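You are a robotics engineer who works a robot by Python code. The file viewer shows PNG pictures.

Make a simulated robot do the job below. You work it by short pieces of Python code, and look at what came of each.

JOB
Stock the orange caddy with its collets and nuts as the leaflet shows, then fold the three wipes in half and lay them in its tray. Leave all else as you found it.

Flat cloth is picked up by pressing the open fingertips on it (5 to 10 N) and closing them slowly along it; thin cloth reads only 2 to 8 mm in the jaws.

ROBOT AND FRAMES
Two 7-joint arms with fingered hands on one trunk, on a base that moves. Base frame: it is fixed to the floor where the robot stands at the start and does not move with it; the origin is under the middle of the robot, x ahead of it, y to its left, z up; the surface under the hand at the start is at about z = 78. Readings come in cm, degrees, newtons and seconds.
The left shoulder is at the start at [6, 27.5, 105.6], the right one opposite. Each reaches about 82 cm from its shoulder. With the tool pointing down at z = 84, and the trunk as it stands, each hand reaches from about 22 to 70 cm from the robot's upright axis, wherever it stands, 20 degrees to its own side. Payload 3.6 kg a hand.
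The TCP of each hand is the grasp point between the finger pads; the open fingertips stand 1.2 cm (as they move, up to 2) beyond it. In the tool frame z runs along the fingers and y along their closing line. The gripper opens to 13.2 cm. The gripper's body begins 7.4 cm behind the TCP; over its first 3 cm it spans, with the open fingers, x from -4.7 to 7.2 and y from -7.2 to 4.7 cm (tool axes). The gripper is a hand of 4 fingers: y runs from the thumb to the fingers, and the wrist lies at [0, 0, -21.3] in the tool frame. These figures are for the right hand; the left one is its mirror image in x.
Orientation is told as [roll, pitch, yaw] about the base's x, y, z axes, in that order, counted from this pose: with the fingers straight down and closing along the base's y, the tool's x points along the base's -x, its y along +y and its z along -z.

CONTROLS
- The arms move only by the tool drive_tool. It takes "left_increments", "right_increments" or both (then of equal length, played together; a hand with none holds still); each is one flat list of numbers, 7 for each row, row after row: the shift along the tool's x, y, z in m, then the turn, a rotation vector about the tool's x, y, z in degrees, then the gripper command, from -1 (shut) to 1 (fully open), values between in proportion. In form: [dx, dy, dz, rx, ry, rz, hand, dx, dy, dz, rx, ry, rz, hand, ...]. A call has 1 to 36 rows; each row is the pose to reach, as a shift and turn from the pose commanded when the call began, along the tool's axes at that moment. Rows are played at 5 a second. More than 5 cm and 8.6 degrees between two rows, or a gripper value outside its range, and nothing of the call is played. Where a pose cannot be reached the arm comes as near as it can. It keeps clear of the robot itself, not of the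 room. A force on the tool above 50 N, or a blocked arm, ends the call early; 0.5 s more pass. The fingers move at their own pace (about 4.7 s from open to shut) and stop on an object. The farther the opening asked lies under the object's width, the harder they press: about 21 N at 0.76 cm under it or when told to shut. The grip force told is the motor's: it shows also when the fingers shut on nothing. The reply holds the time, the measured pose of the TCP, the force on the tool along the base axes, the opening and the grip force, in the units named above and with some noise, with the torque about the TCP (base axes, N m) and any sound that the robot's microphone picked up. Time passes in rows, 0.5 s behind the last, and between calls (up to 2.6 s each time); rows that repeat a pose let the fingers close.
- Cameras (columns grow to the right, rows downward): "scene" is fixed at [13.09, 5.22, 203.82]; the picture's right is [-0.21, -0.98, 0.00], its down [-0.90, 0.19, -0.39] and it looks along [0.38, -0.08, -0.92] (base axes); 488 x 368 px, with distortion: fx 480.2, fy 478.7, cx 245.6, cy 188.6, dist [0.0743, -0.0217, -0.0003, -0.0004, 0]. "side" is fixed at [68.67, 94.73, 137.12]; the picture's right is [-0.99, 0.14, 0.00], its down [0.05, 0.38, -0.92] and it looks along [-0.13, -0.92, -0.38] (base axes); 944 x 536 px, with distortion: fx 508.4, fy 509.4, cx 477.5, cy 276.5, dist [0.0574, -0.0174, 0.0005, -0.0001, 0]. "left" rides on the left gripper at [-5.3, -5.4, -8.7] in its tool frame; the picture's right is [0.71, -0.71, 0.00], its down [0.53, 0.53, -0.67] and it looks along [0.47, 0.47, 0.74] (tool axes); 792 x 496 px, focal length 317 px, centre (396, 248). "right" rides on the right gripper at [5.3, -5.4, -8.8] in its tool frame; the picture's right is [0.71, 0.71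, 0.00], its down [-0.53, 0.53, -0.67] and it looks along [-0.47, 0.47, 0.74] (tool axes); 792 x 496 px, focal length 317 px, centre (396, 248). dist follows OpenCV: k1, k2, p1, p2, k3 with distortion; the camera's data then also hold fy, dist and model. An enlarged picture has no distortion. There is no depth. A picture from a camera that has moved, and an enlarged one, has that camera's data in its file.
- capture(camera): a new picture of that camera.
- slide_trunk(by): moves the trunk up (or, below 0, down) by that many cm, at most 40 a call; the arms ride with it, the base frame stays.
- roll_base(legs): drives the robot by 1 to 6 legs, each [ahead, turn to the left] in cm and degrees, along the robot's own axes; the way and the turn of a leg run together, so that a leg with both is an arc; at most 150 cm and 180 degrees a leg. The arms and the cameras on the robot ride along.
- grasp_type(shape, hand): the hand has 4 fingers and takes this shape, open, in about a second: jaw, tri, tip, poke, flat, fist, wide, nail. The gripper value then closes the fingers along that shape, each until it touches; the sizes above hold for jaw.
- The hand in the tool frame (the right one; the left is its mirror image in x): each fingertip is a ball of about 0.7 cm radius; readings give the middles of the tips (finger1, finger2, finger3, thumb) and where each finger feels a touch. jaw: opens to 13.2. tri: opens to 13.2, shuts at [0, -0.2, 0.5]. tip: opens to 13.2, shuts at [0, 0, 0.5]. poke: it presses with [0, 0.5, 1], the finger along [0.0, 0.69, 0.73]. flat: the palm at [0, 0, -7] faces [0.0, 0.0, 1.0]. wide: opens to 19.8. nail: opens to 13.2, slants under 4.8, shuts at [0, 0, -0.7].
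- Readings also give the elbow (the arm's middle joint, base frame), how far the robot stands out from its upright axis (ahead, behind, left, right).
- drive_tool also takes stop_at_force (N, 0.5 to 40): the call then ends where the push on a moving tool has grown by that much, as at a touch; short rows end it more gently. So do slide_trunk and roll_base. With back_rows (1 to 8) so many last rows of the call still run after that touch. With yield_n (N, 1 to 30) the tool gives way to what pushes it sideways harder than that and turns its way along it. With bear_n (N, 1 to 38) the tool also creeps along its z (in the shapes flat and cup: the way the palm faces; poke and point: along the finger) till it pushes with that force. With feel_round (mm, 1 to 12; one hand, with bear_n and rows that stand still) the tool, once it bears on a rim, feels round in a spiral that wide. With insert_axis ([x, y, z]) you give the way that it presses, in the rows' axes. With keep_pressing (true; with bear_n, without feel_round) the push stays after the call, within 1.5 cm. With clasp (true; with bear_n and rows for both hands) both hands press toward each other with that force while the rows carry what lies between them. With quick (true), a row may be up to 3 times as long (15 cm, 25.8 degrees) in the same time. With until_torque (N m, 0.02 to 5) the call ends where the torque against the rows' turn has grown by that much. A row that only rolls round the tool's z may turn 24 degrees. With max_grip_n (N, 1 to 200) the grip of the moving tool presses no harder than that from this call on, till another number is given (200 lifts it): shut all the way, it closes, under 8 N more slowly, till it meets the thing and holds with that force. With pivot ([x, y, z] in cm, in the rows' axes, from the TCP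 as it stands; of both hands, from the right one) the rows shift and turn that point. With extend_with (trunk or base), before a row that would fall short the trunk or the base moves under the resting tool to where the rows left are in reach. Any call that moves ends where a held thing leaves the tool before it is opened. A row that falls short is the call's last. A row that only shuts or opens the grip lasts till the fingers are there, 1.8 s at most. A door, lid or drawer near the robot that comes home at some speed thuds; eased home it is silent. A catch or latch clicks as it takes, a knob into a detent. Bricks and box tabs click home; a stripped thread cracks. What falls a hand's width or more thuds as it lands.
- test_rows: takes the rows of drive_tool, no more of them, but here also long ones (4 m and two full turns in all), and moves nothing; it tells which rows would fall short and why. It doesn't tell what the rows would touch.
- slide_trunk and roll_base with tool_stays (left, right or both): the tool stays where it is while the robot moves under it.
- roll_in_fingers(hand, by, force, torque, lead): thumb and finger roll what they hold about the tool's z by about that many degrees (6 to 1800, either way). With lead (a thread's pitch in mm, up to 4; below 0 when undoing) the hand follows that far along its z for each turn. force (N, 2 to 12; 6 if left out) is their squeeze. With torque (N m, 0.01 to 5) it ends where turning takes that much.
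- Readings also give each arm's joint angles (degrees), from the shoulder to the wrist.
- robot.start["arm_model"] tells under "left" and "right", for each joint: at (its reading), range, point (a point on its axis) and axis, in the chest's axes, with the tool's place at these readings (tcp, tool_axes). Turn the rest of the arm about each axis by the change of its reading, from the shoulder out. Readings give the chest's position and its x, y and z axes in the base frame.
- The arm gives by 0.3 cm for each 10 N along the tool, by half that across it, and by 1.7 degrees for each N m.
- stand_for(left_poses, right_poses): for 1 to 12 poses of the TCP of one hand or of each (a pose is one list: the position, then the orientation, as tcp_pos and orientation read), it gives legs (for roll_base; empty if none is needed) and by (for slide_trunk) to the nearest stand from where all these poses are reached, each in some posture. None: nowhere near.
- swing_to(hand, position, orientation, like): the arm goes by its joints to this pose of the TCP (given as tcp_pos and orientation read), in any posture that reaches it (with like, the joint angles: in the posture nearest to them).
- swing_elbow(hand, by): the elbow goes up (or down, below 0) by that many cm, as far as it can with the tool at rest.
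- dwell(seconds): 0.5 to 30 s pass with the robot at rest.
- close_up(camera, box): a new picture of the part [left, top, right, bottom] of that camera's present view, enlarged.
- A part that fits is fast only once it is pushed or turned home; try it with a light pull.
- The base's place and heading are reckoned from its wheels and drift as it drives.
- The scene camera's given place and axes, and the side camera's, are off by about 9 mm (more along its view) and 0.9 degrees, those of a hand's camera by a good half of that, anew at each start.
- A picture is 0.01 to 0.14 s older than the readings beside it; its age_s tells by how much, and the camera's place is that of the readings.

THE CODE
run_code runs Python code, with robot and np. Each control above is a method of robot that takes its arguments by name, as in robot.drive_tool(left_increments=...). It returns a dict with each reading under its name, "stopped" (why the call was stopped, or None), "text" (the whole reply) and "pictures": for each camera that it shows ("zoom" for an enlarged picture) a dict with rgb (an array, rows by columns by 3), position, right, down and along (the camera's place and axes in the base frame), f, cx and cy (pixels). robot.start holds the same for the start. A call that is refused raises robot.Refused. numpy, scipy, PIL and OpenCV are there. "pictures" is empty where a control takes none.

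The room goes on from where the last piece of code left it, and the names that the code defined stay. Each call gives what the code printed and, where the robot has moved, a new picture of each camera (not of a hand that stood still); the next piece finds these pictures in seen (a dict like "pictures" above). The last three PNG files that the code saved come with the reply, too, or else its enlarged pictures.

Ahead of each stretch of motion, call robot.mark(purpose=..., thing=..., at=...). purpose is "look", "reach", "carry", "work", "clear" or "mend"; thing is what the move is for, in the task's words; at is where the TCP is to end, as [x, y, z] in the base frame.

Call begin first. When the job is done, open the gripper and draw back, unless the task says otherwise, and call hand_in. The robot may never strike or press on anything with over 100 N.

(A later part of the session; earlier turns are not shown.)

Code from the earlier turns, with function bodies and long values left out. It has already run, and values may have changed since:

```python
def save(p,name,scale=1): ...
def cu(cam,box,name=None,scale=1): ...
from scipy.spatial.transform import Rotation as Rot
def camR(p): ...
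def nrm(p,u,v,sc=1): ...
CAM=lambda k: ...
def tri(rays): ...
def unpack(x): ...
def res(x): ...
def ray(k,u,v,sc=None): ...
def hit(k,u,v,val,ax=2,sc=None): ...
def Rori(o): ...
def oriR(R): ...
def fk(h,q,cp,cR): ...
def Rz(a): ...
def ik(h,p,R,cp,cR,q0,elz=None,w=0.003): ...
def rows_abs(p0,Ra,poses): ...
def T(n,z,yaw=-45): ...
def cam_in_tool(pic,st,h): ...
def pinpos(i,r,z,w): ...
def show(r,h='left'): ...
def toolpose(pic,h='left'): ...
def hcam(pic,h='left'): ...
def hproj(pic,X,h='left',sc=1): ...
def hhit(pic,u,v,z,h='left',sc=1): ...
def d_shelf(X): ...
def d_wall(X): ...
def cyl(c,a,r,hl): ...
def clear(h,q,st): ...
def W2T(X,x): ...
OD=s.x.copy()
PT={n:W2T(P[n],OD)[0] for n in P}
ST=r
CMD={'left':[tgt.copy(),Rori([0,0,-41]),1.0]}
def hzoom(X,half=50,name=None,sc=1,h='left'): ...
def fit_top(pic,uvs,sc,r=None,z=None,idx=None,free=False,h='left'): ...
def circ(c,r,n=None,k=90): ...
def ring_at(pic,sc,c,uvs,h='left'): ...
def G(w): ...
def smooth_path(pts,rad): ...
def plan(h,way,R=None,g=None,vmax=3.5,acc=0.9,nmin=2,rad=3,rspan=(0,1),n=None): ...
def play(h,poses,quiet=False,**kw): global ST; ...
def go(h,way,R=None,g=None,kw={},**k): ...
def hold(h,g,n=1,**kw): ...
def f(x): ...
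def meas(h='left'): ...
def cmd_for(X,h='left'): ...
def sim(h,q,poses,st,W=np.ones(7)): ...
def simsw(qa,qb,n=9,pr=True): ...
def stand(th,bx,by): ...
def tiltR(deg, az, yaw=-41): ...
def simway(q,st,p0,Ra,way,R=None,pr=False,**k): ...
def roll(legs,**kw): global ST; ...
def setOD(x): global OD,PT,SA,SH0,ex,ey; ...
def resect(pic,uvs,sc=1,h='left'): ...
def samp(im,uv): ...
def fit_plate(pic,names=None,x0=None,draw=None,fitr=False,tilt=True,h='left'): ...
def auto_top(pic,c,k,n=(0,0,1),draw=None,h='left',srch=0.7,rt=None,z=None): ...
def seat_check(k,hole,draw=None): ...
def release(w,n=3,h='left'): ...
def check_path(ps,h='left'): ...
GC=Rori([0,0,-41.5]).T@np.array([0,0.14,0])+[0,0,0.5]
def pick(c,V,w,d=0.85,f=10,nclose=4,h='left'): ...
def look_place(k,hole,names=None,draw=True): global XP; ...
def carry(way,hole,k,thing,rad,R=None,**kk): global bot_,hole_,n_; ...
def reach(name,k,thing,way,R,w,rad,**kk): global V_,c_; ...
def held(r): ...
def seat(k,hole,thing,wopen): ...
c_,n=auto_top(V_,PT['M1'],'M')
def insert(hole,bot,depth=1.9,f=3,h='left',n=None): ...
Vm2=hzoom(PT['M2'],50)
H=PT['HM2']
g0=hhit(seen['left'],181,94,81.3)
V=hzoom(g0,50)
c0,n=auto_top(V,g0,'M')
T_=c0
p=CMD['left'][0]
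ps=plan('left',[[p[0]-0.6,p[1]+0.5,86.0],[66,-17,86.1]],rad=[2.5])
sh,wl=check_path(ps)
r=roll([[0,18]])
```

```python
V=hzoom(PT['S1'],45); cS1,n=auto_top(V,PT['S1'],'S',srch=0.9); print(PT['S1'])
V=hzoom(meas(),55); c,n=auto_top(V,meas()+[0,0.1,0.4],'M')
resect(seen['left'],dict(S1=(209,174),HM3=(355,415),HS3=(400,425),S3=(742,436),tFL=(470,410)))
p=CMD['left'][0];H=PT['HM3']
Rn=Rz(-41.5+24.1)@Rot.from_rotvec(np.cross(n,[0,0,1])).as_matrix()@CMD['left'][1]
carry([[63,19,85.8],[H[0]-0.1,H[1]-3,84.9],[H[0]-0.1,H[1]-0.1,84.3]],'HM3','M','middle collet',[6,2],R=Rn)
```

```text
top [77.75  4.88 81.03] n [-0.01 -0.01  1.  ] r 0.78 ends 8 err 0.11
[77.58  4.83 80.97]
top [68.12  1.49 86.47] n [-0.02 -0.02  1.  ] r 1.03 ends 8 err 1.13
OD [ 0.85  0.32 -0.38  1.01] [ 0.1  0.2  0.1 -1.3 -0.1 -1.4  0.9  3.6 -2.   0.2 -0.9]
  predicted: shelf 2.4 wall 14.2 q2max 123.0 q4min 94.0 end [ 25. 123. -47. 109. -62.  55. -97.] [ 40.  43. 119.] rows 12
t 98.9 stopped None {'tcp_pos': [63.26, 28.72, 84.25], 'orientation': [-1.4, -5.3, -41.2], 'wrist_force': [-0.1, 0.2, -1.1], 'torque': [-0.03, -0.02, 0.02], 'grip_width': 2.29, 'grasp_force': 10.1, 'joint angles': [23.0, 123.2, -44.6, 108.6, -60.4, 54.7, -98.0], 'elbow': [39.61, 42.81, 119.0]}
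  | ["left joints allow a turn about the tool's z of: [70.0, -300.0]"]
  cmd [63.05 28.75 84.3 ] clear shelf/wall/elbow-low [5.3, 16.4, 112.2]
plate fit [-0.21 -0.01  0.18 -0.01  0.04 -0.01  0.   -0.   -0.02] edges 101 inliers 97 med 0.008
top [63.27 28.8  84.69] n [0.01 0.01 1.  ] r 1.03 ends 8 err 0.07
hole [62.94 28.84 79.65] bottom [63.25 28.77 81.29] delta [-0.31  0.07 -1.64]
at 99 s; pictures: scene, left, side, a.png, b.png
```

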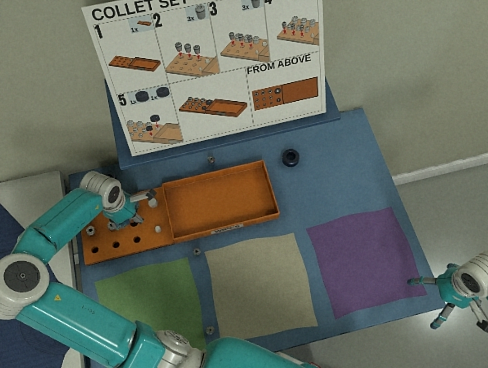

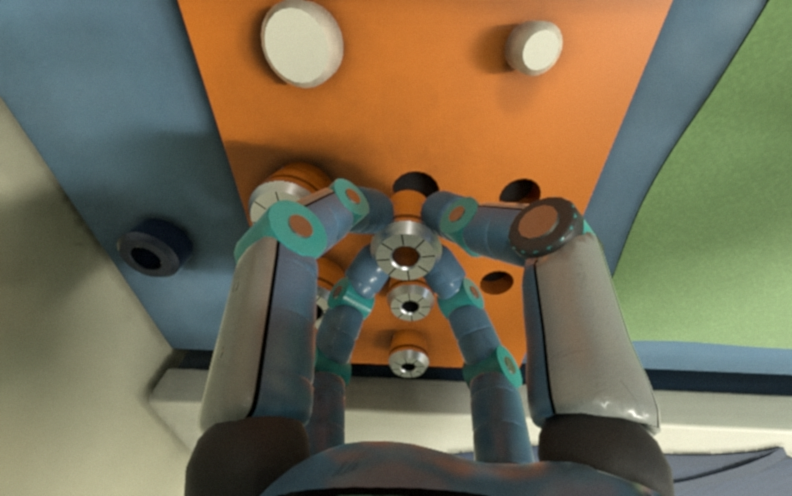

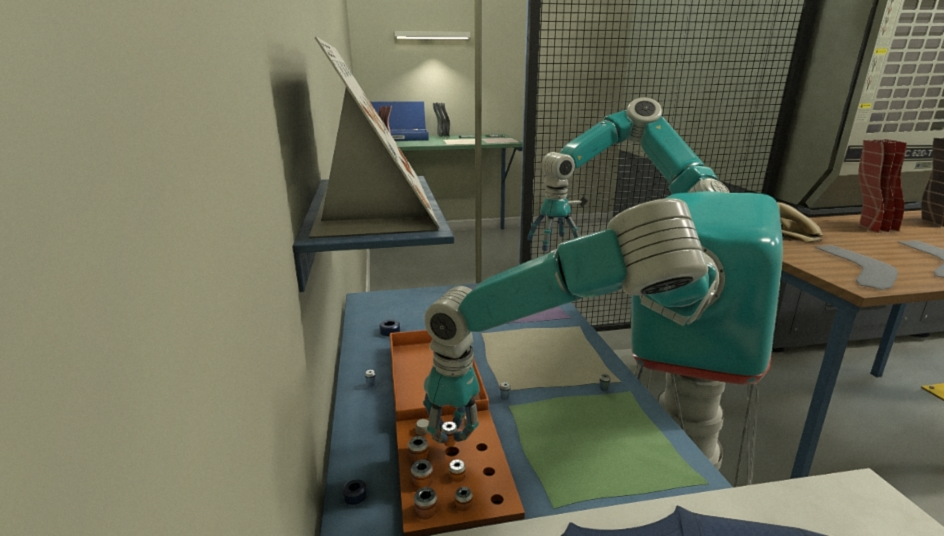

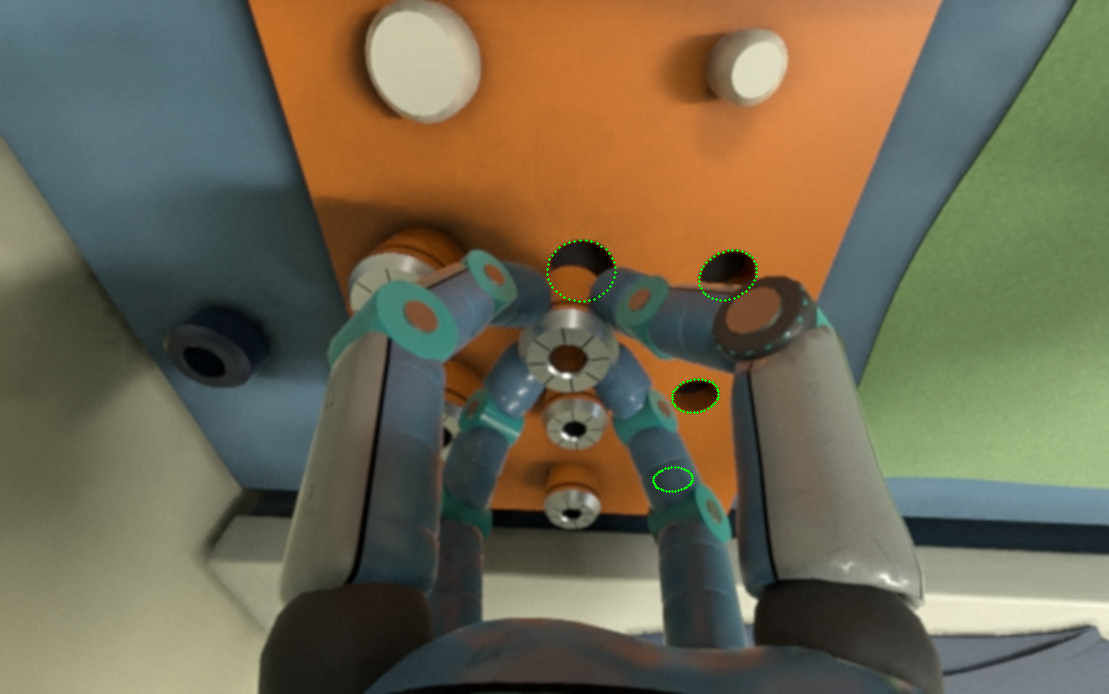

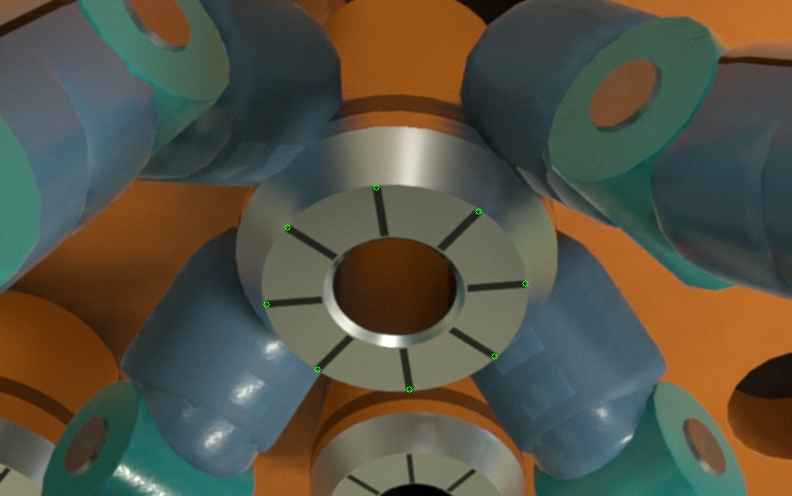

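```python
VPB=hzoom(PT['PB'],50); VPS=hzoom(PT['PS'],45); HOpeg,_=fit_plate(robot.capture(camera='left')['pictures']['left'],names=['HM3','HS3','HS2'])
setOD(OD+[-0.2,0,0.18,0])
if seat('M','HM3','middle collet',3.7):
    p=CMD['left'][0];PT['S1']=cS1;T_=cS1
    reach('S1','S','small collet',[[p[0],p[1],84.7],[T_[0]-2,T_[1]+3.5,84.4],[T_[0]-0.2,T_[1],83.4]],tiltR(2.5,3,-41.5),3.5,[1.2,3])
save(VPB,'pb.png'); save(VPS,'ps.png')
```

```text
plate fit [-0.21 -0.01  0.19  0.05  0.05 -0.03  0.   -0.   -0.01] edges 101 inliers 95 med 0.01
  stop stopped in row 8 (le [62.91, 28.75, 81.41] [0.1, 0.1, 0.1] delta [-0.31  0.07 -1.64] depth below rim 1.2 []
top [62.89 28.85 81.84] n [0. 0. 1.] r 1.03 ends 8 err 0.05
top over hole [-0.05  0.02  2.2 ] expected 2.2
  opened 3.69 [0.1, 0.4, -0.1]
  predicted: shelf 3.6 wall 3.2 q2max 122.0 q4min 61.0 end [  68.   60.  -45.   61. -105.   97.  -85.] [ 55.  24. 101.] rows 13
t 105.3 stopped None {'tcp_pos': [77.59, 4.97, 83.38], 'orientation': [1.6, -1.8, -41.6], 'wrist_force': [-0.1, 0.4, -0.1], 'torque': [-0.06, -0.01, 0.01], 'grip_width': 3.51, 'grasp_force': 0.0, 'joint angles': [67.5, 59.8, -44.1, 61.8, -105.2, 97.3, -84.6], 'elbow': [55.11, 24.11, 101.0]}
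  | ["left joints allow a turn about the tool's z of: [80.0, -270.0]"]
  cmd [77.55  4.88 83.4 ] clear shelf/wall/elbow-low [4.9, 3.2, 94.9]
top [77.76  4.97 80.98] n [-0.01 -0.01  1.  ] r 0.78 ends 8 err 0.09
map [77.75  4.88 81.03]
at 105 s; pictures: scene, left, side, a.png, pb.png, ps.png
```

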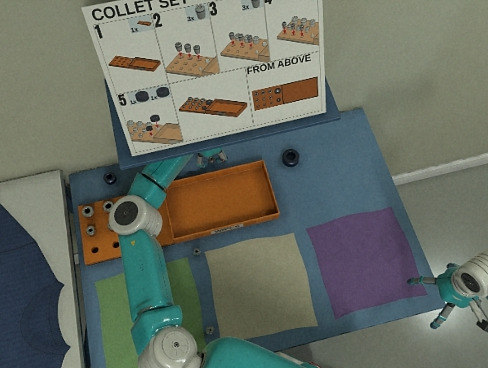

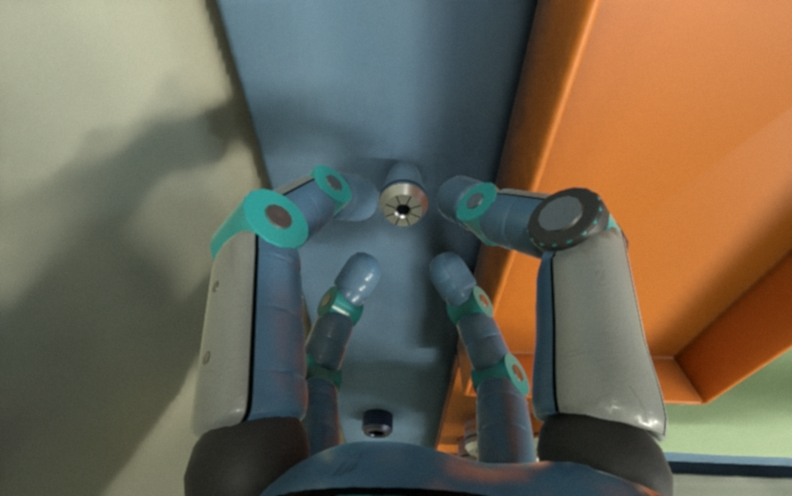

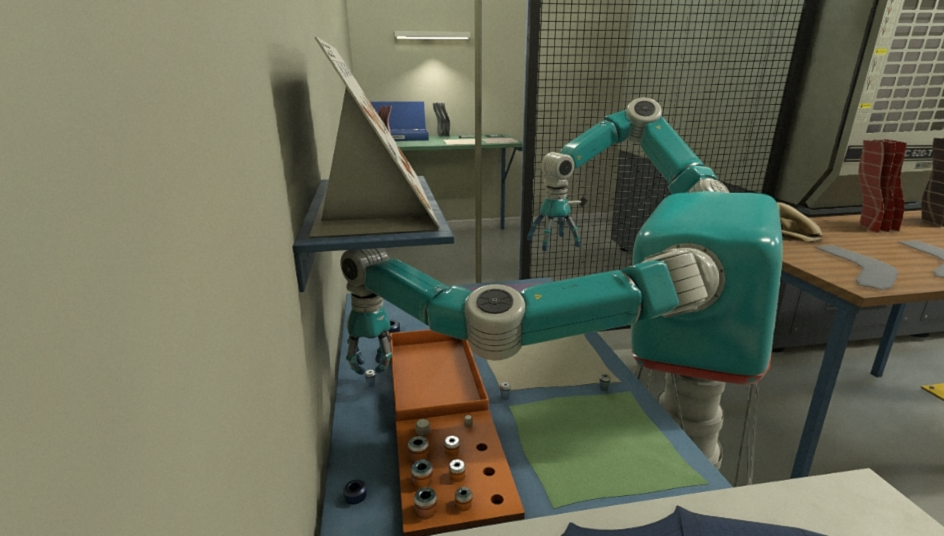

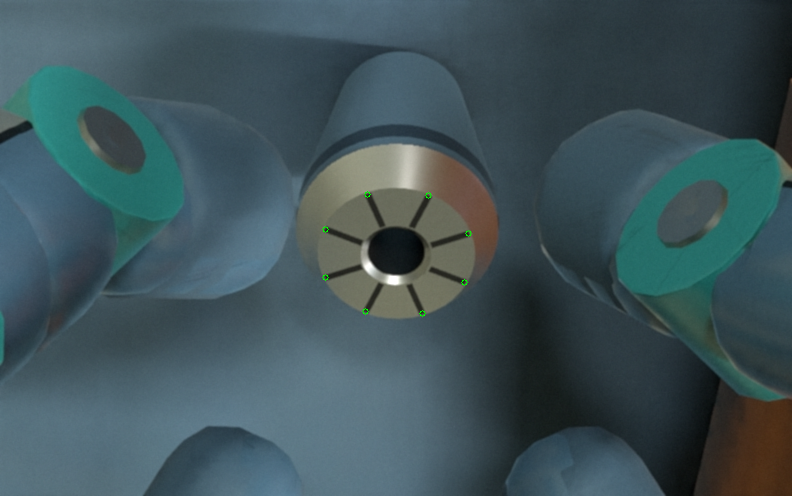

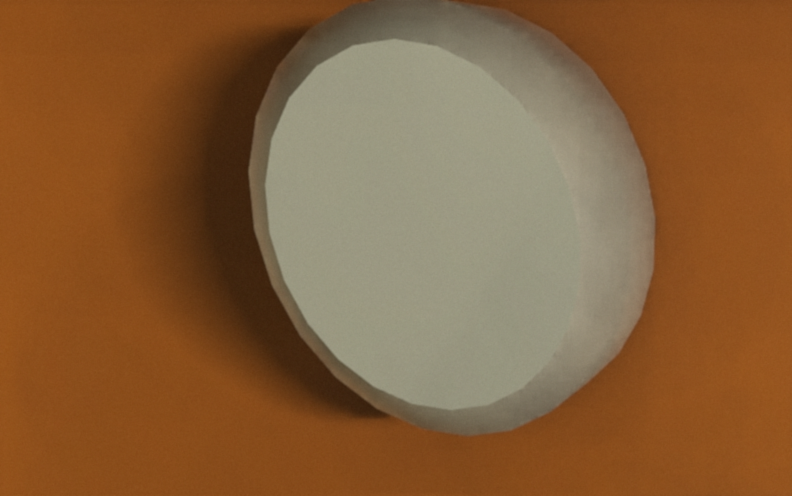

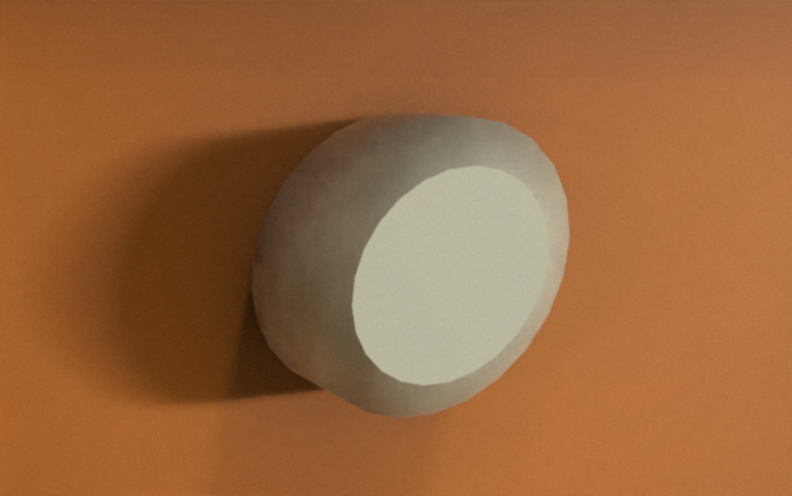

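```python
r=pick(c_,V_,2.1,d=0.8,f=8,nclose=5); assert held(r)
p=CMD['left'][0];H=PT['HS1']
carry([[p[0]-0.3,p[1]+0.2,85.7],[58.5,20,85.6],[H[0]+0.2,H[1]-5,84.8],[H[0]-0.15,H[1]-0.1,84.2]],'HS1','S','small collet',[2,8,3])
```

```text
pick delta [ 0.17 -0.08 -2.68]
t 108.1 stopped None {'tcp_pos': [77.81, 4.84, 80.62], 'orientation': [1.6, -1.9, -41.7], 'wrist_force': [0.1, 0.0, 0.1], 'torque': [0.0, 0.02, 0.02], 'grip_width': 1.88, 'grasp_force': 7.7, 'joint angles': [65.6, 58.5, -45.0, 60.6, -106.0, 94.2, -85.2], 'elbow': [55.01, 23.82, 99.8]}
  | ["left joints allow a turn about the tool's z of: [80.0, -270.0]"]
  cmd [77.72  4.79 80.72] clear shelf/wall/elbow-low [7.6, 3.0, 93.8]
  touch [[-1.06, 0.07, 0.3], [-0.15, 1.07, 0.35], [0.96, 0.0, 0.41], [0.15, -1.03, 0.42]]
  predicted: shelf 2.7 wall 3.1 q2max 137.0 q4min 61.0 end [  33.  137.  -72.  114.  -55.   46. -116.] [ 34.  43. 123.] rows 18
t 112.2 stopped None {'tcp_pos': [57.18, 39.69, 84.17], 'orientation': [1.9, -1.8, -41.4], 'wrist_force': [0.1, 0.0, -0.5], 'torque': [0.0, 0.01, 0.01], 'grip_width': 1.84, 'grasp_force': 8.6, 'joint angles': [31.7, 137.1, -71.1, 114.0, -54.0, 45.7, -117.0], 'elbow': [33.59, 42.71, 123.49]}
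  | ["left joints allow a turn about the tool's z of: [60.0, -320.0]"]
  cmd [57.14 39.58 84.2 ] clear shelf/wall/elbow-low [13.0, 22.0, 116.9]
plate fit [-0.14  0.04  0.06 -0.15  0.01 -0.15  0.    0.   -0.  ] edges 87 inliers 83 med 0.006
top [57.17 39.8  84.78] n [-0.01 -0.    1.  ] r 0.78 ends 8 err 0.09
hole [57.16 39.73 79.7 ] bottom [57.18 39.81 81.63] delta [-0.02 -0.08 -1.93]
at 112 s; pictures: scene, left, side, a.png, b.png
```

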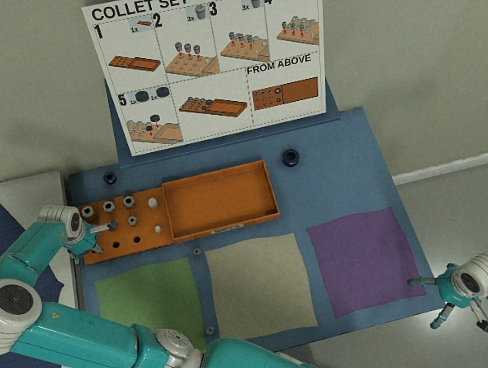

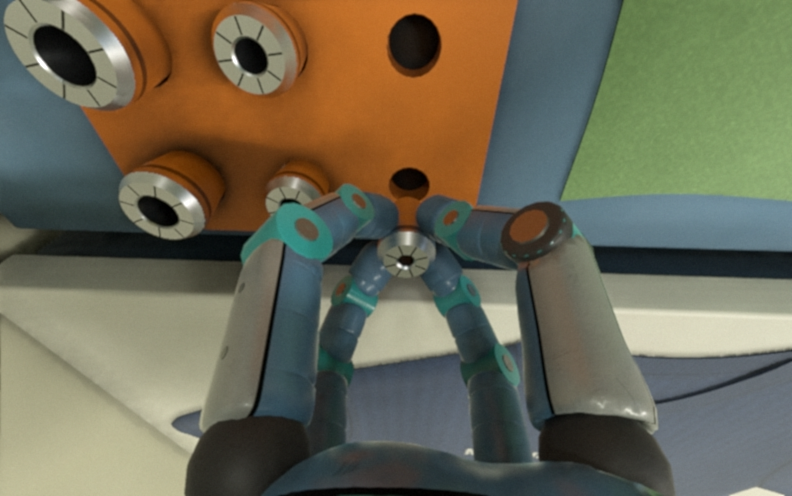

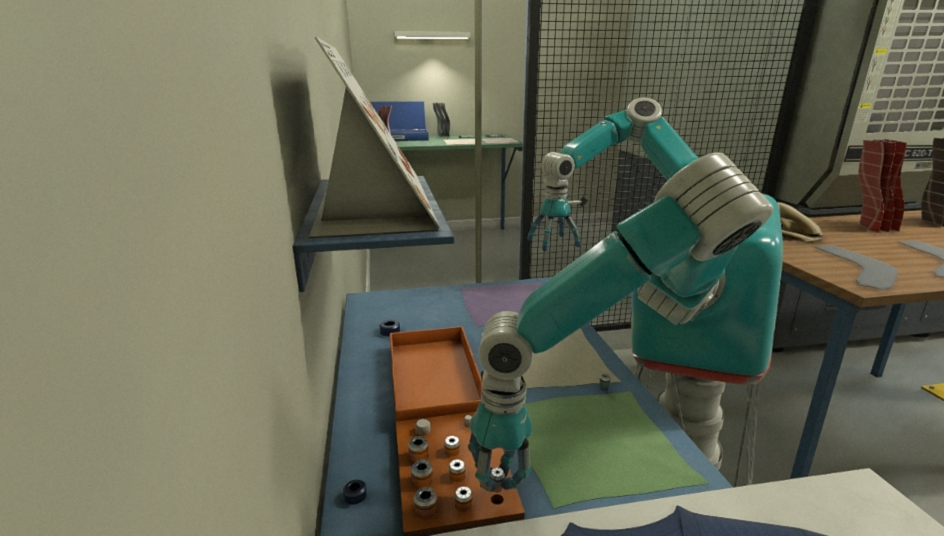

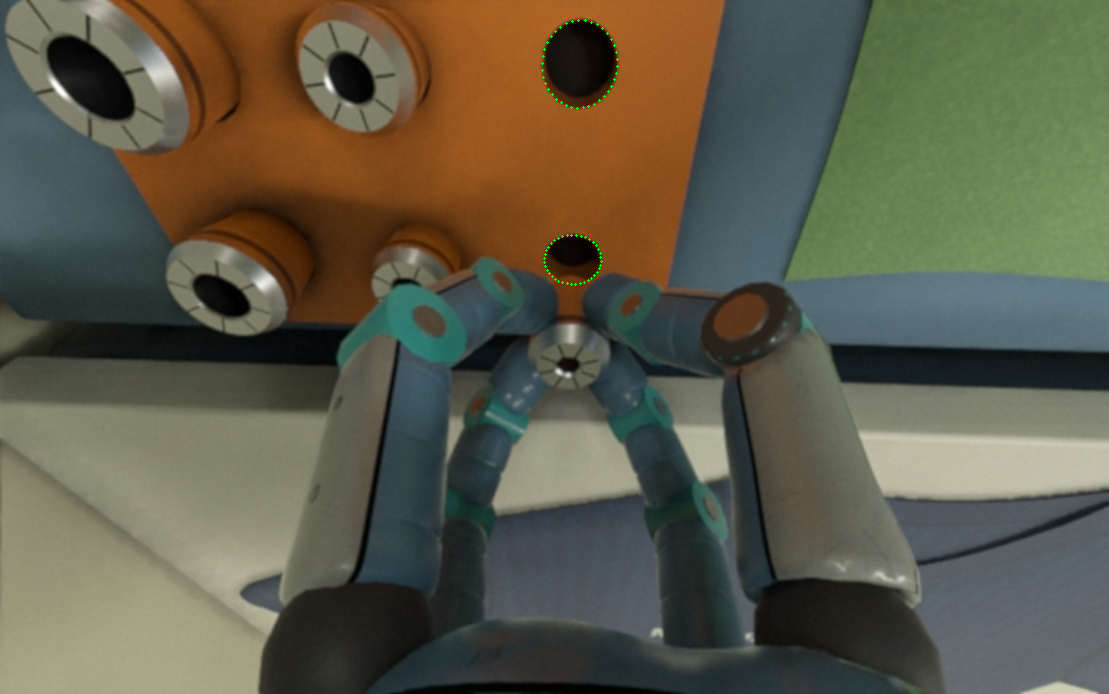

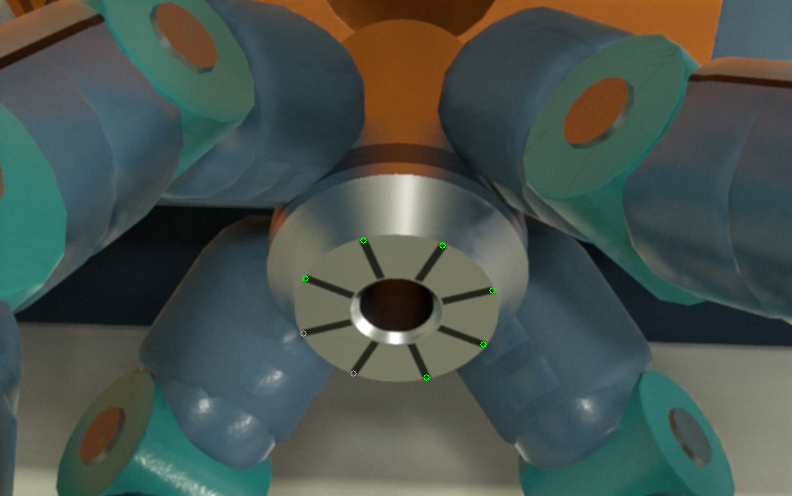

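```python
if seat('S','HS1','small collet',3.4):
    p=CMD['left'][0];T_=PT['S2']
    reach('S2','S','small collet',[[p[0],p[1],84.3],[T_[0]+1,T_[1]+5,84.2],[T_[0],T_[1],83.4]],Rori([0,0,-41.5]),3.5,[1.2,3])
```

```text
stop stopped in row 9 (le [57.16, 39.52, 81.11] [-0.5, -0.1, 1.1] delta [-0.02 -0.08 -1.93] depth below rim 1.13 []
top [57.15 39.64 81.68] n [ 0.   -0.01  1.  ] r 0.78 ends 8 err 0.1
top over hole [-0.01 -0.09  1.99] expected 1.95
  opened 3.4 [0.4, 0.1, -0.1]
  predicted: shelf 6.6 wall 22.0 q2max 137.0 q4min 114.0 end [ 30.  92. -22. 134. -87.  89. -44.] [ 47.  42. 105.] rows 13
t 119.2 stopped None {'tcp_pos': [51.12, 13.2, 83.36], 'orientation': [-0.1, 0.2, -41.6], 'wrist_force': [0.0, 0.1, 0.1], 'torque': [-0.01, 0.0, 0.01], 'grip_width': 3.55, 'grasp_force': 0.2, 'joint angles': [28.2, 91.2, -19.9, 134.6, -86.8, 89.8, -44.5], 'elbow': [46.82, 41.89, 104.8]}
  | ["left joints allow a turn about the tool's z of: [120.0, -210.0]"]
  cmd [51.19 13.19 83.4 ] clear shelf/wall/elbow-low [8.8, 28.8, 99.5]
top [51.17 13.04 80.91] n [ 0. -0.  1.] r 0.78 ends 8 err 0.08
map [51.19 13.19 81.06]
at 119 s; pictures: scene, left, side, a.png
```

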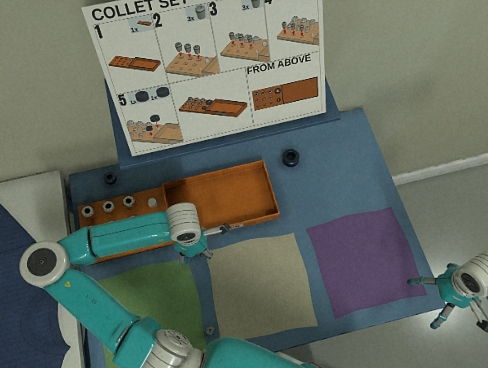

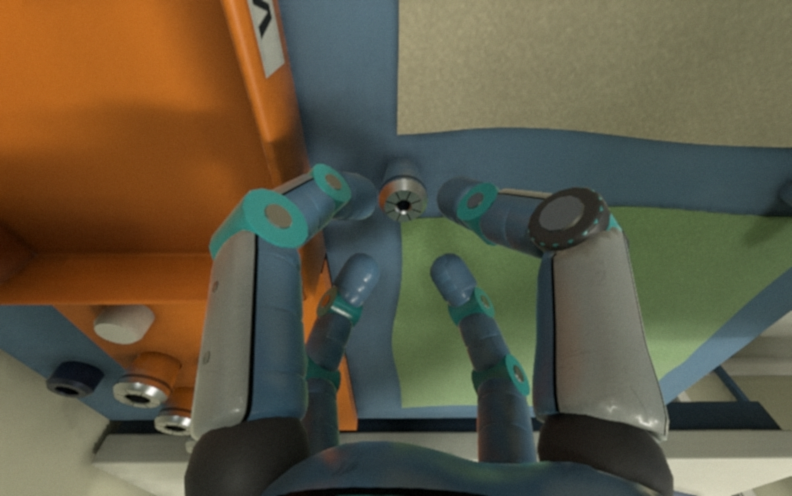

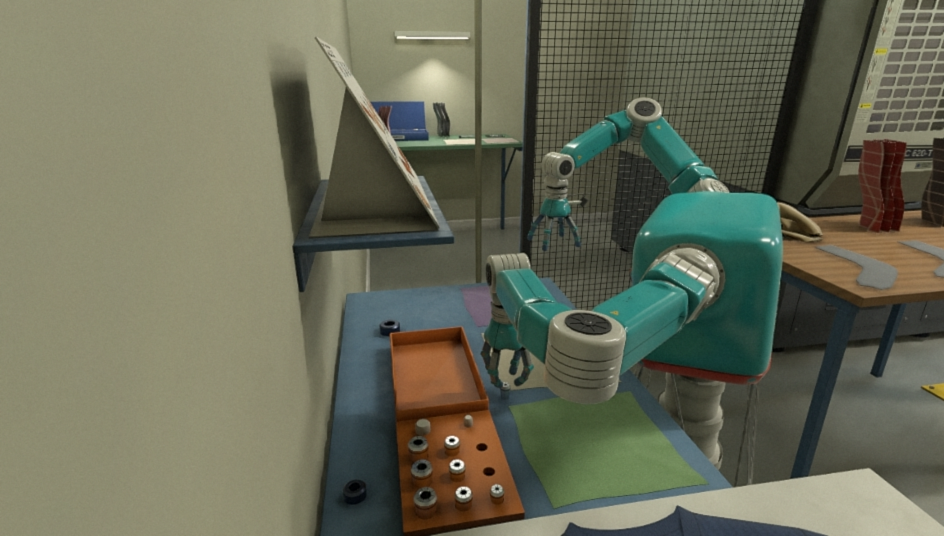

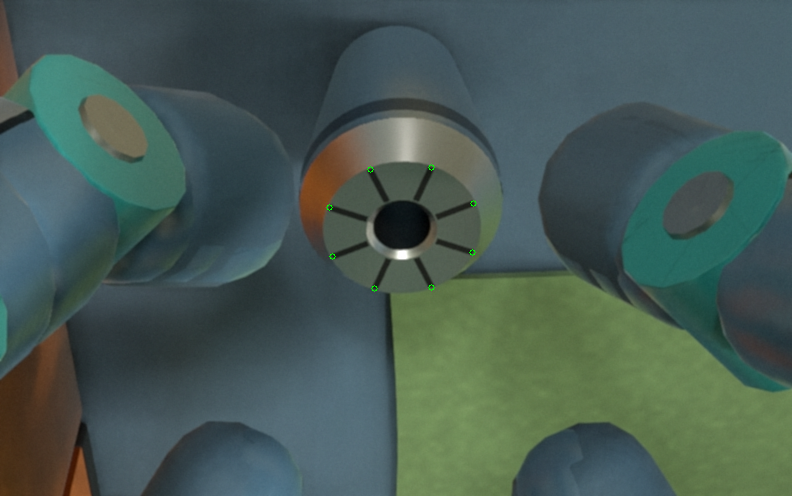

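```python
r=pick(c_,V_,2.1,d=0.8,f=8,nclose=5); assert held(r)
p=CMD['left'][0];H=PT['HS2']
carry([[p[0],p[1]+0.2,84.7],[53,24,84.8],[H[0]-0.3,H[1]-2.5,84.6],[H[0]-0.15,H[1]-0.15,84.1]],'HS2','S','small collet',[2,5,2])
if np.hypot(*(hole_-bot_)[:2])<0.4:
    print(seat('S','HS2','small collet',3.4))
# test S3 from a stand turned left
b=np.array(list(ST['robot x, y, heading'][:2])+[0])
for dth in [18,22,26]:
    def tf(X): return b+Rz(-dth)@(np.array(X)-b+[0.7,0.7,0])
    Rv=Rz(-dth)@Rori([0,0,-41.5]); S3=PT['S3']
    seq=[(np.array([50,13,85.]),Rori([0,0,-41.5]),0),(tf([50,13,85.]),Rv,0),(tf([S3[0],S3[1],83.4]),Rv,0),(tf([S3[0],S3[1],80.5]),Rv,0),(tf([57.6,28.6,84]),Rv,0)]
    print(dth,robot.test_rows(left_increments=rows_abs(CMD['left'][0],CMD['left'][1],seq))['text'].split('\n')[0])
```

```text
pick delta [ 0.08 -0.25 -2.75]
t 121.9 stopped None {'tcp_pos': [51.22, 12.99, 80.64], 'orientation': [-0.1, 0.2, -41.7], 'wrist_force': [0.0, -0.1, 0.2], 'torque': [0.01, 0.01, 0.02], 'grip_width': 1.78, 'grasp_force': 7.8, 'joint angles': [26.8, 88.3, -23.1, 134.2, -92.1, 88.6, -44.3], 'elbow': [46.99, 41.6, 102.91]}
  | ["left joints allow a turn about the tool's z of: [120.0, -210.0]"]
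  cmd [51.27 12.95 80.65] clear shelf/wall/elbow-low [10.7, 29.4, 97.7]
  touch [[-1.08, -0.01, 0.39], [0.05, 1.08, 0.35], [0.95, 0.13, 0.4], [-0.12, -1.03, 0.45]]
  predicted: shelf 6.2 wall 20.7 q2max 134.0 q4min 117.0 end [  25.  134.  -57.  117.  -57.   49. -105.] [ 36.  42. 123.] rows 12
t 124.8 stopped None {'tcp_pos': [57.47, 34.03, 84.1], 'orientation': [0.1, 0.2, -41.5], 'wrist_force': [0.2, 0.0, -0.6], 'torque': [-0.01, 0.02, 0.01], 'grip_width': 1.78, 'grasp_force': 8.2, 'joint angles': [25.4, 133.8, -57.7, 116.9, -56.9, 49.6, -104.9], 'elbow': [35.81, 41.99, 123.0]}
  | ["left joints allow a turn about the tool's z of: [70.0, -300.0]"]
  cmd [57.49 33.95 84.1 ] clear shelf/wall/elbow-low [8.6, 20.7, 116.3]
plate fit [-0.07  0.02  0.06 -0.07 -0.01 -0.05  0.    0.    0.  ] edges 80 inliers 80 med 0.005
top [57.46 34.1  84.57] n [-0.01 -0.01  1.  ] r 0.78 ends 8 err 0.14
hole [57.57 34.12 79.71] bottom [57.49 34.12 81.42] delta [ 0.08  0.   -1.71]
  stop stopped in row 8 (le [57.52, 33.97, 81.13] [0.3, 0.1, 0.0] delta [ 0.08  0.   -1.71] depth below rim 1.26 []
top [57.49 34.03 81.66] n [-0.02 -0.01  1.  ] r 0.78 ends 8 err 0.14
top over hole [-0.08 -0.09  1.95] expected 1.95
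  opened 3.55 [0.2, -0.1, 0.1]
True
18 left hand would fall short: row 3, 4 (row 3: joint 1, 4 at its end (1 is at the shoulder); short by 2.7 cm and 0.0 degrees; another posture of the arm reaches the last pose; with extend_with the robot looks for a place from which the rows are in reach)
22 left hand would fall short: row 3, 4, 5 (row 3: joint 4, 6 at its end (1 is at the shoulder); short by 4.4 cm and 0.0 degrees; another posture of the arm reaches the last pose; with extend_with the robot looks for a place from which the rows are in reach)
26 left hand would fall short: row 3, 4 (row 3: joint 4, 6 at its end (1 is at the shoulder); short by 2.0 cm and 0.0 degrees; another posture of the arm reaches the last pose; with extend_with the robot looks for a place from which the rows are in reach)
at 128 s; pictures: scene, left, side, a.png, b.png
```

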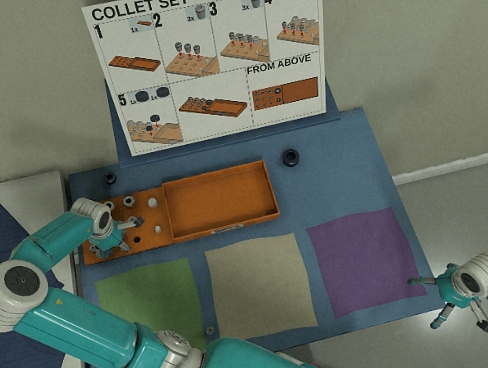

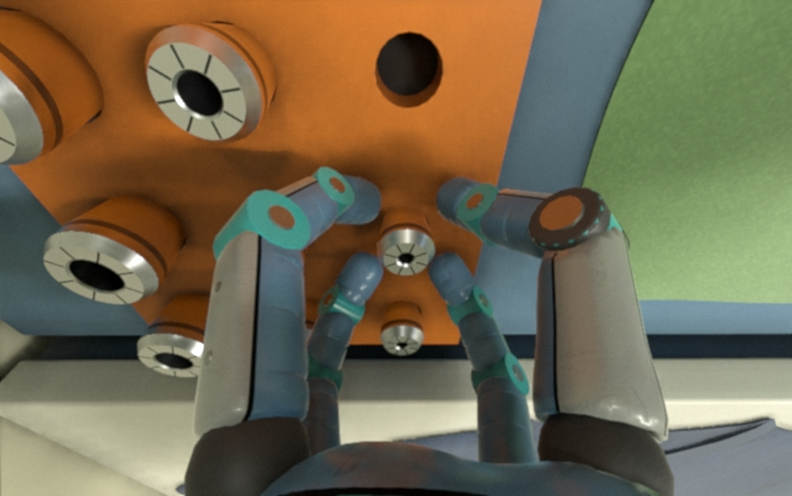

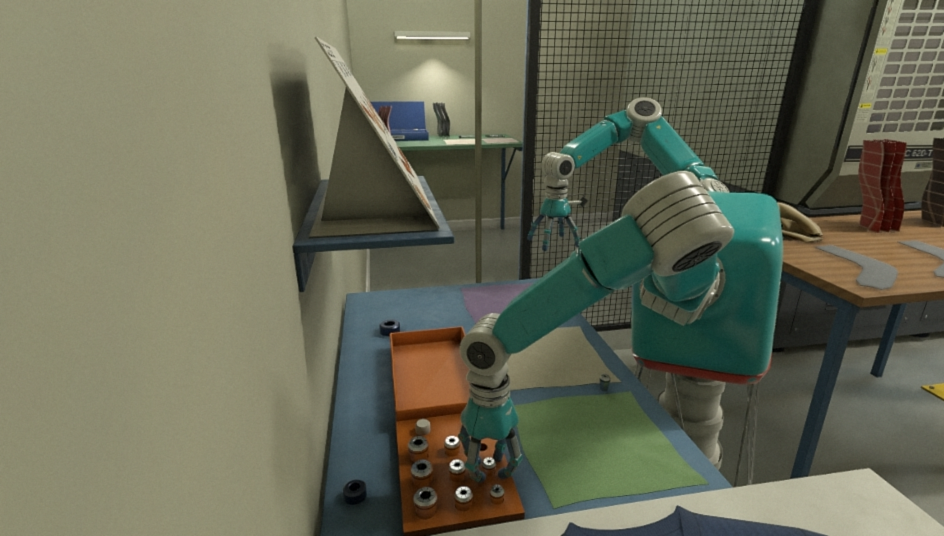

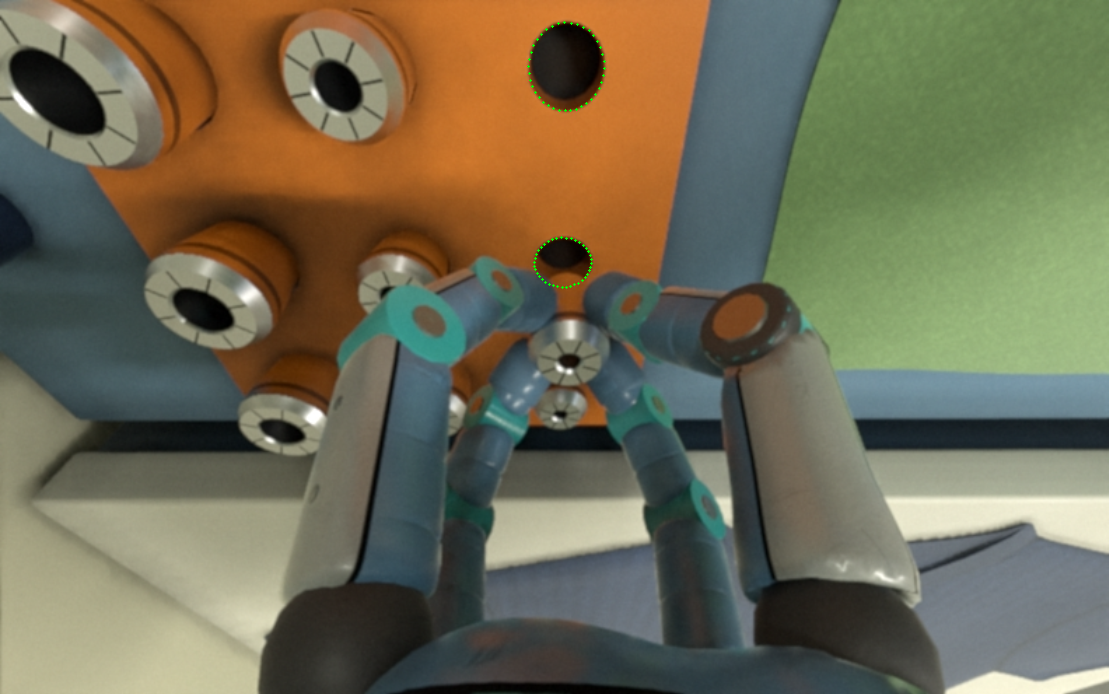

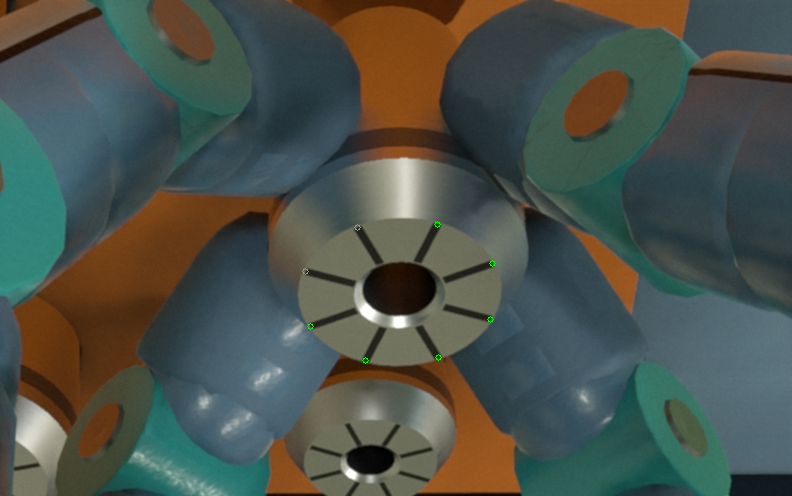

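```python
hd=np.radians(ST['robot x, y, heading'][2]); fw=np.array([np.cos(hd),np.sin(hd),0]); S3=PT['S3']; print(S3)
Rv=Rori([0,0,-41.5]); p=CMD['left'][0]
for back in [13,16,19]:
    sft=fw*back
    seq=[(np.array([p[0],p[1],84.5]),Rv,0),(np.array([S3[0]+3,S3[1]+1,84.5])+sft,Rv,0),(np.array([S3[0],S3[1],83.4])+sft,Rv,0),(np.array([S3[0],S3[1],80.5])+sft,Rv,0),(np.array([S3[0],S3[1],84.7])+sft,Rv,0),(np.array([57.8,28.6,84])+sft,Rv,0)]
    print(back,seq[1][0],robot.test_rows(left_increments=rows_abs(CMD['left'][0],CMD['left'][1],seq))['text'].split('\n')[0])
    check_path(plan('left',[s_[0] for s_ in seq[:4]]))
```

```text
[30.94 12.84 81.07]
13 [44.6  6.4 84.5] every row is in reach
  predicted: shelf 6.7 wall 20.6 q2max 134.0 q4min 117.0 end [ 45.  65. -38. 146. -98. 104. -14.] [52. 32. 95.] rows 15
16 [47.06  4.69 84.5 ] every row is in reach
  predicted: shelf 5.9 wall 20.6 q2max 134.0 q4min 117.0 end [ 47.  64. -39. 140. -98. 103. -19.] [52. 31. 96.] rows 16
19 [49.52  2.97 84.5 ] every row is in reach
  predicted: shelf 5.4 wall 20.6 q2max 133.0 q4min 117.0 end [ 50.  63. -40. 133. -99. 103. -23.] [53. 30. 96.] rows 16
at 128 s; pictures: scene, side
```

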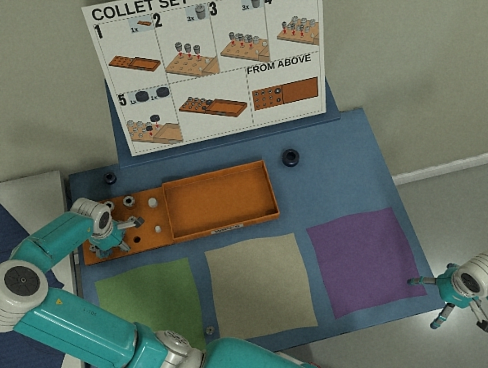

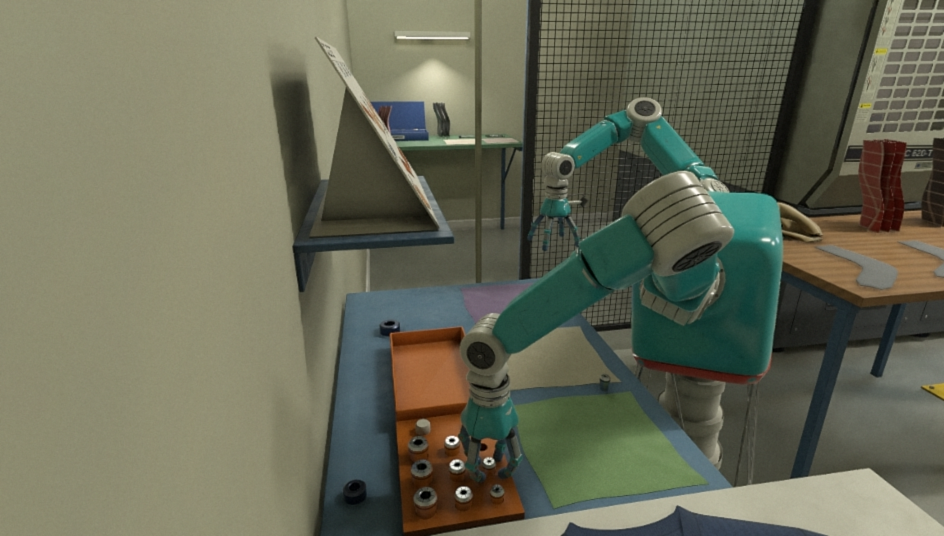

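```python
robot.mark(purpose='reach',thing='small collet',at=[30.9,12.8,80.7])
p=CMD['left'][0]
ps=plan('left',[[p[0],p[1],84.4],[48.5,4.5,84.6]],Rv,g=G(3.5),rad=[1.2]); sh,wl=check_path(ps); assert sh>1
play('left',ps)
r=roll([[-17,0]])
```

```text
predicted: shelf 5.7 wall 20.6 q2max 134.0 q4min 117.0 end [ 50.  70. -33. 133. -91. 104. -27.] [53. 32. 99.] rows 14
t 131.6 stopped None {'tcp_pos': [48.54, 4.48, 84.59], 'orientation': [0.1, 0.0, -41.6], 'wrist_force': [0.3, 0.3, 0.0], 'torque': [-0.03, 0.05, 0.01], 'grip_width': 3.64, 'grasp_force': 0.2, 'joint angles': [52.4, 72.0, -36.2, 133.4, -89.7, 101.7, -27.2], 'elbow': [52.6, 32.59, 100.21]}
  | ["left joints allow a turn about the tool's z of: [140.0, -200.0]"]
  cmd [48.5  4.5 84.6] clear shelf/wall/elbow-low [10.9, 31.3, 94.4]
base [-10.69, 10.19, -34.7] [-9.19, 9.21, 103.41]
t 133.3 stopped None {'tcp_pos': [34.21, 14.44, 84.63], 'orientation': [0.0, 0.0, -41.5], 'wrist_force': [0.1, 0.2, -0.1], 'torque': [-0.02, 0.01, 0.01], 'grip_width': 3.64, 'grasp_force': 0.2, 'joint angles': [52.3, 72.1, -36.2, 133.5, -89.7, 101.6, -27.2], 'elbow': [38.4, 42.5, 100.21]}
at 133 s; pictures: scene, right, left, side
```

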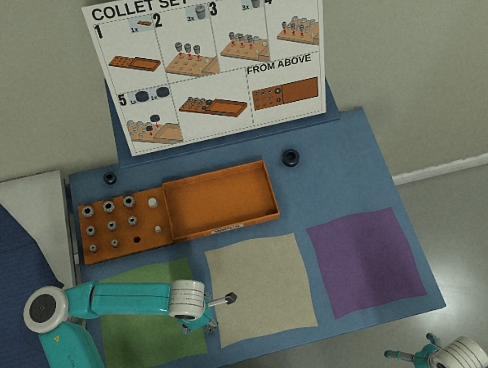

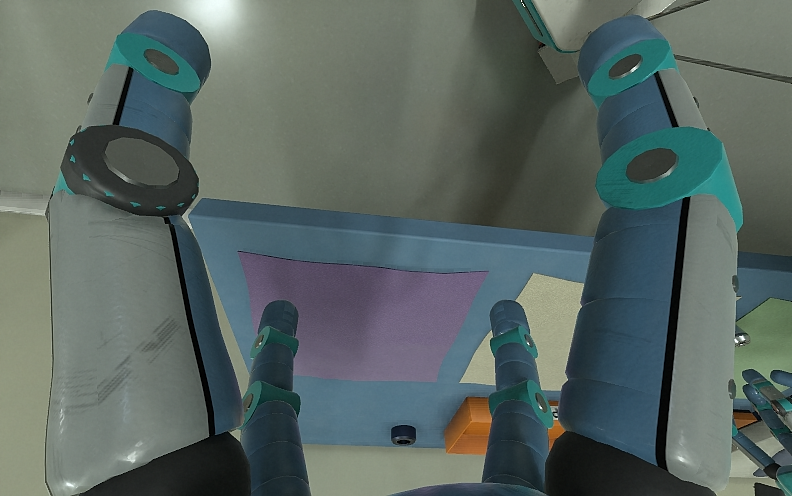

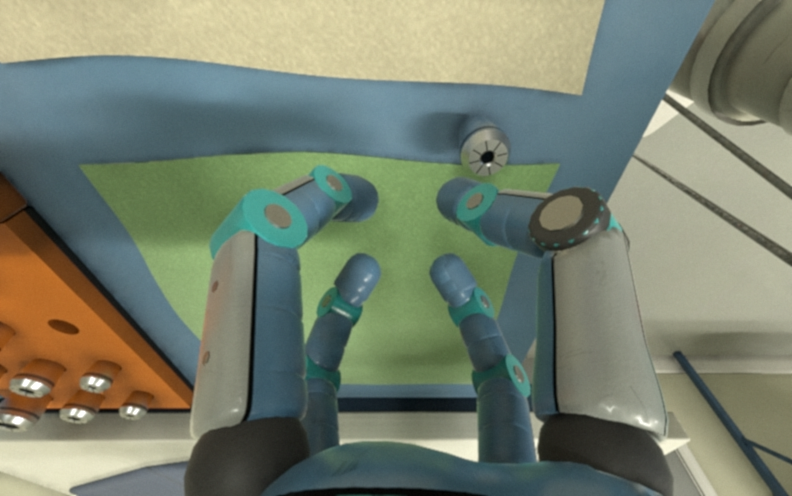

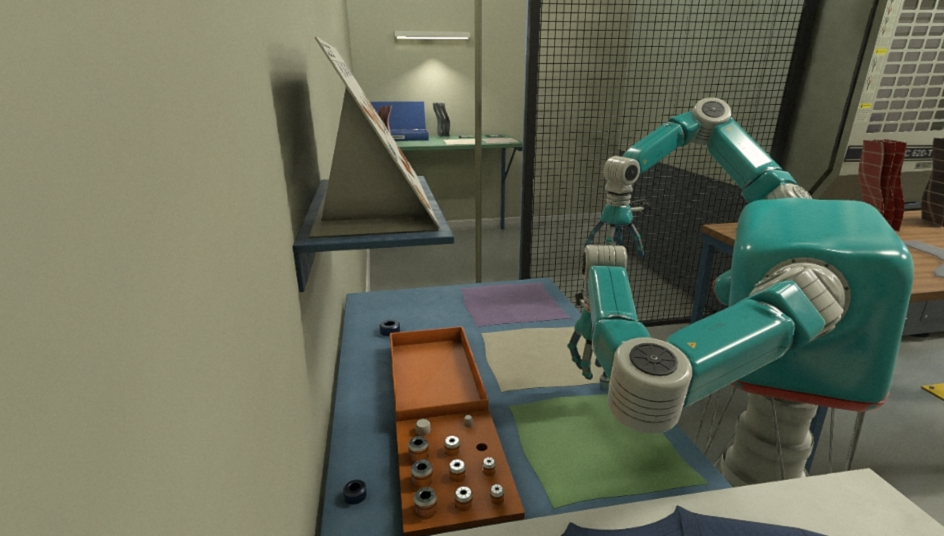

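```python
g0=hhit(seen['left'],488,157,81.0); V=hzoom(g0,50); c0,n=auto_top(V,g0,'S'); print(PT['S3'])
resect(seen['left'],dict(HS3=(63,327),gBR=(79,164),gFR=(560,165),bFL=(583,95),S3=(488,157)))
tp,Rt=toolpose(V); dl=c0-[0,0,0.8]-(tp+Rt@GC); p=CMD['left'][0]; t=p+dl
ps=plan('left',[[t[0],t[1],83.6],t],rad=[1.0],acc=0.6); ps+=[(t,CMD['left'][1],G(0.8))]*5
print(robot.test_rows(left_increments=rows_abs(CMD['left'][0],CMD['left'][1],ps))['text'].split('\n')[0])
r=play('left',ps,max_grip_n=8); print(r.get('left_touch')); assert held(r)
p=CMD['left'][0];H=PT['HS3']
carry([[p[0]+0.2,p[1]+0.1,84.6],[H[0]-5,H[1]-1.5,84.6],[H[0]-0.1,H[1]-0.1,84.1]],'HS3',None,'small collet',[2,3])
pic=seen['left'] if False else robot.capture(camera='left')['pictures']['left']
V=hzoom(meas()-[0,0,3],80,'a.png')
```

```text
top [30.87 12.53 80.87] n [-0.   -0.01  1.  ] r 0.78 ends 8 err 0.09
[30.94 12.84 81.07]
OD [ 0.55  0.2  -0.22  0.52] [ 0.4 -1.4 -0.5  0.2  0.9 -0.4  0.1 -0.1 -0.5  1.2 -0.4]
every row is in reach
t 136.5 stopped None {'tcp_pos': [31.03, 12.36, 80.55], 'orientation': [0.1, 0.0, -41.5], 'wrist_force': [0.0, 0.1, 0.0], 'torque': [-0.02, 0.0, 0.01], 'grip_width': 1.93, 'grasp_force': 5.6, 'joint angles': [54.1, 66.7, -46.1, 136.8, -96.8, 98.4, -19.3], 'elbow': [38.99, 39.9, 98.21]}
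  | ["left joints allow a turn about the tool's z of: [150.0, -190.0]"]
  cmd [30.85 12.45 80.6 ] clear shelf/wall/elbow-low [25.7, 48.5, 92.4]
[[-1.03, -0.06, 0.39], [0.14, 0.96, 0.37], [0.93, 0.19, 0.5], [-0.1, -0.99, 0.37]]
  predicted: shelf 6.1 wall 20.1 q2max 89.0 q4min 85.0 end [ 49.  83. -38.  85. -91.  94. -84.] [ 36.  47. 104.] rows 14
t 139.8 stopped None {'tcp_pos': [58.16, 27.74, 84.08], 'orientation': [0.0, 0.2, -41.5], 'wrist_force': [0.0, -0.1, -0.6], 'torque': [0.01, 0.0, 0.01], 'grip_width': 1.96, 'grasp_force': 5.5, 'joint angles': [49.3, 82.8, -37.2, 84.1, -91.3, 94.3, -84.6], 'elbow': [36.4, 46.7, 103.52]}
  | ["left joints allow a turn about the tool's z of: [80.0, -250.0]"]
  cmd [58.02 27.82 84.1 ] clear shelf/wall/elbow-low [5.9, 19.9, 98.1]
at 140 s; pictures: scene, left, side, a.png
```

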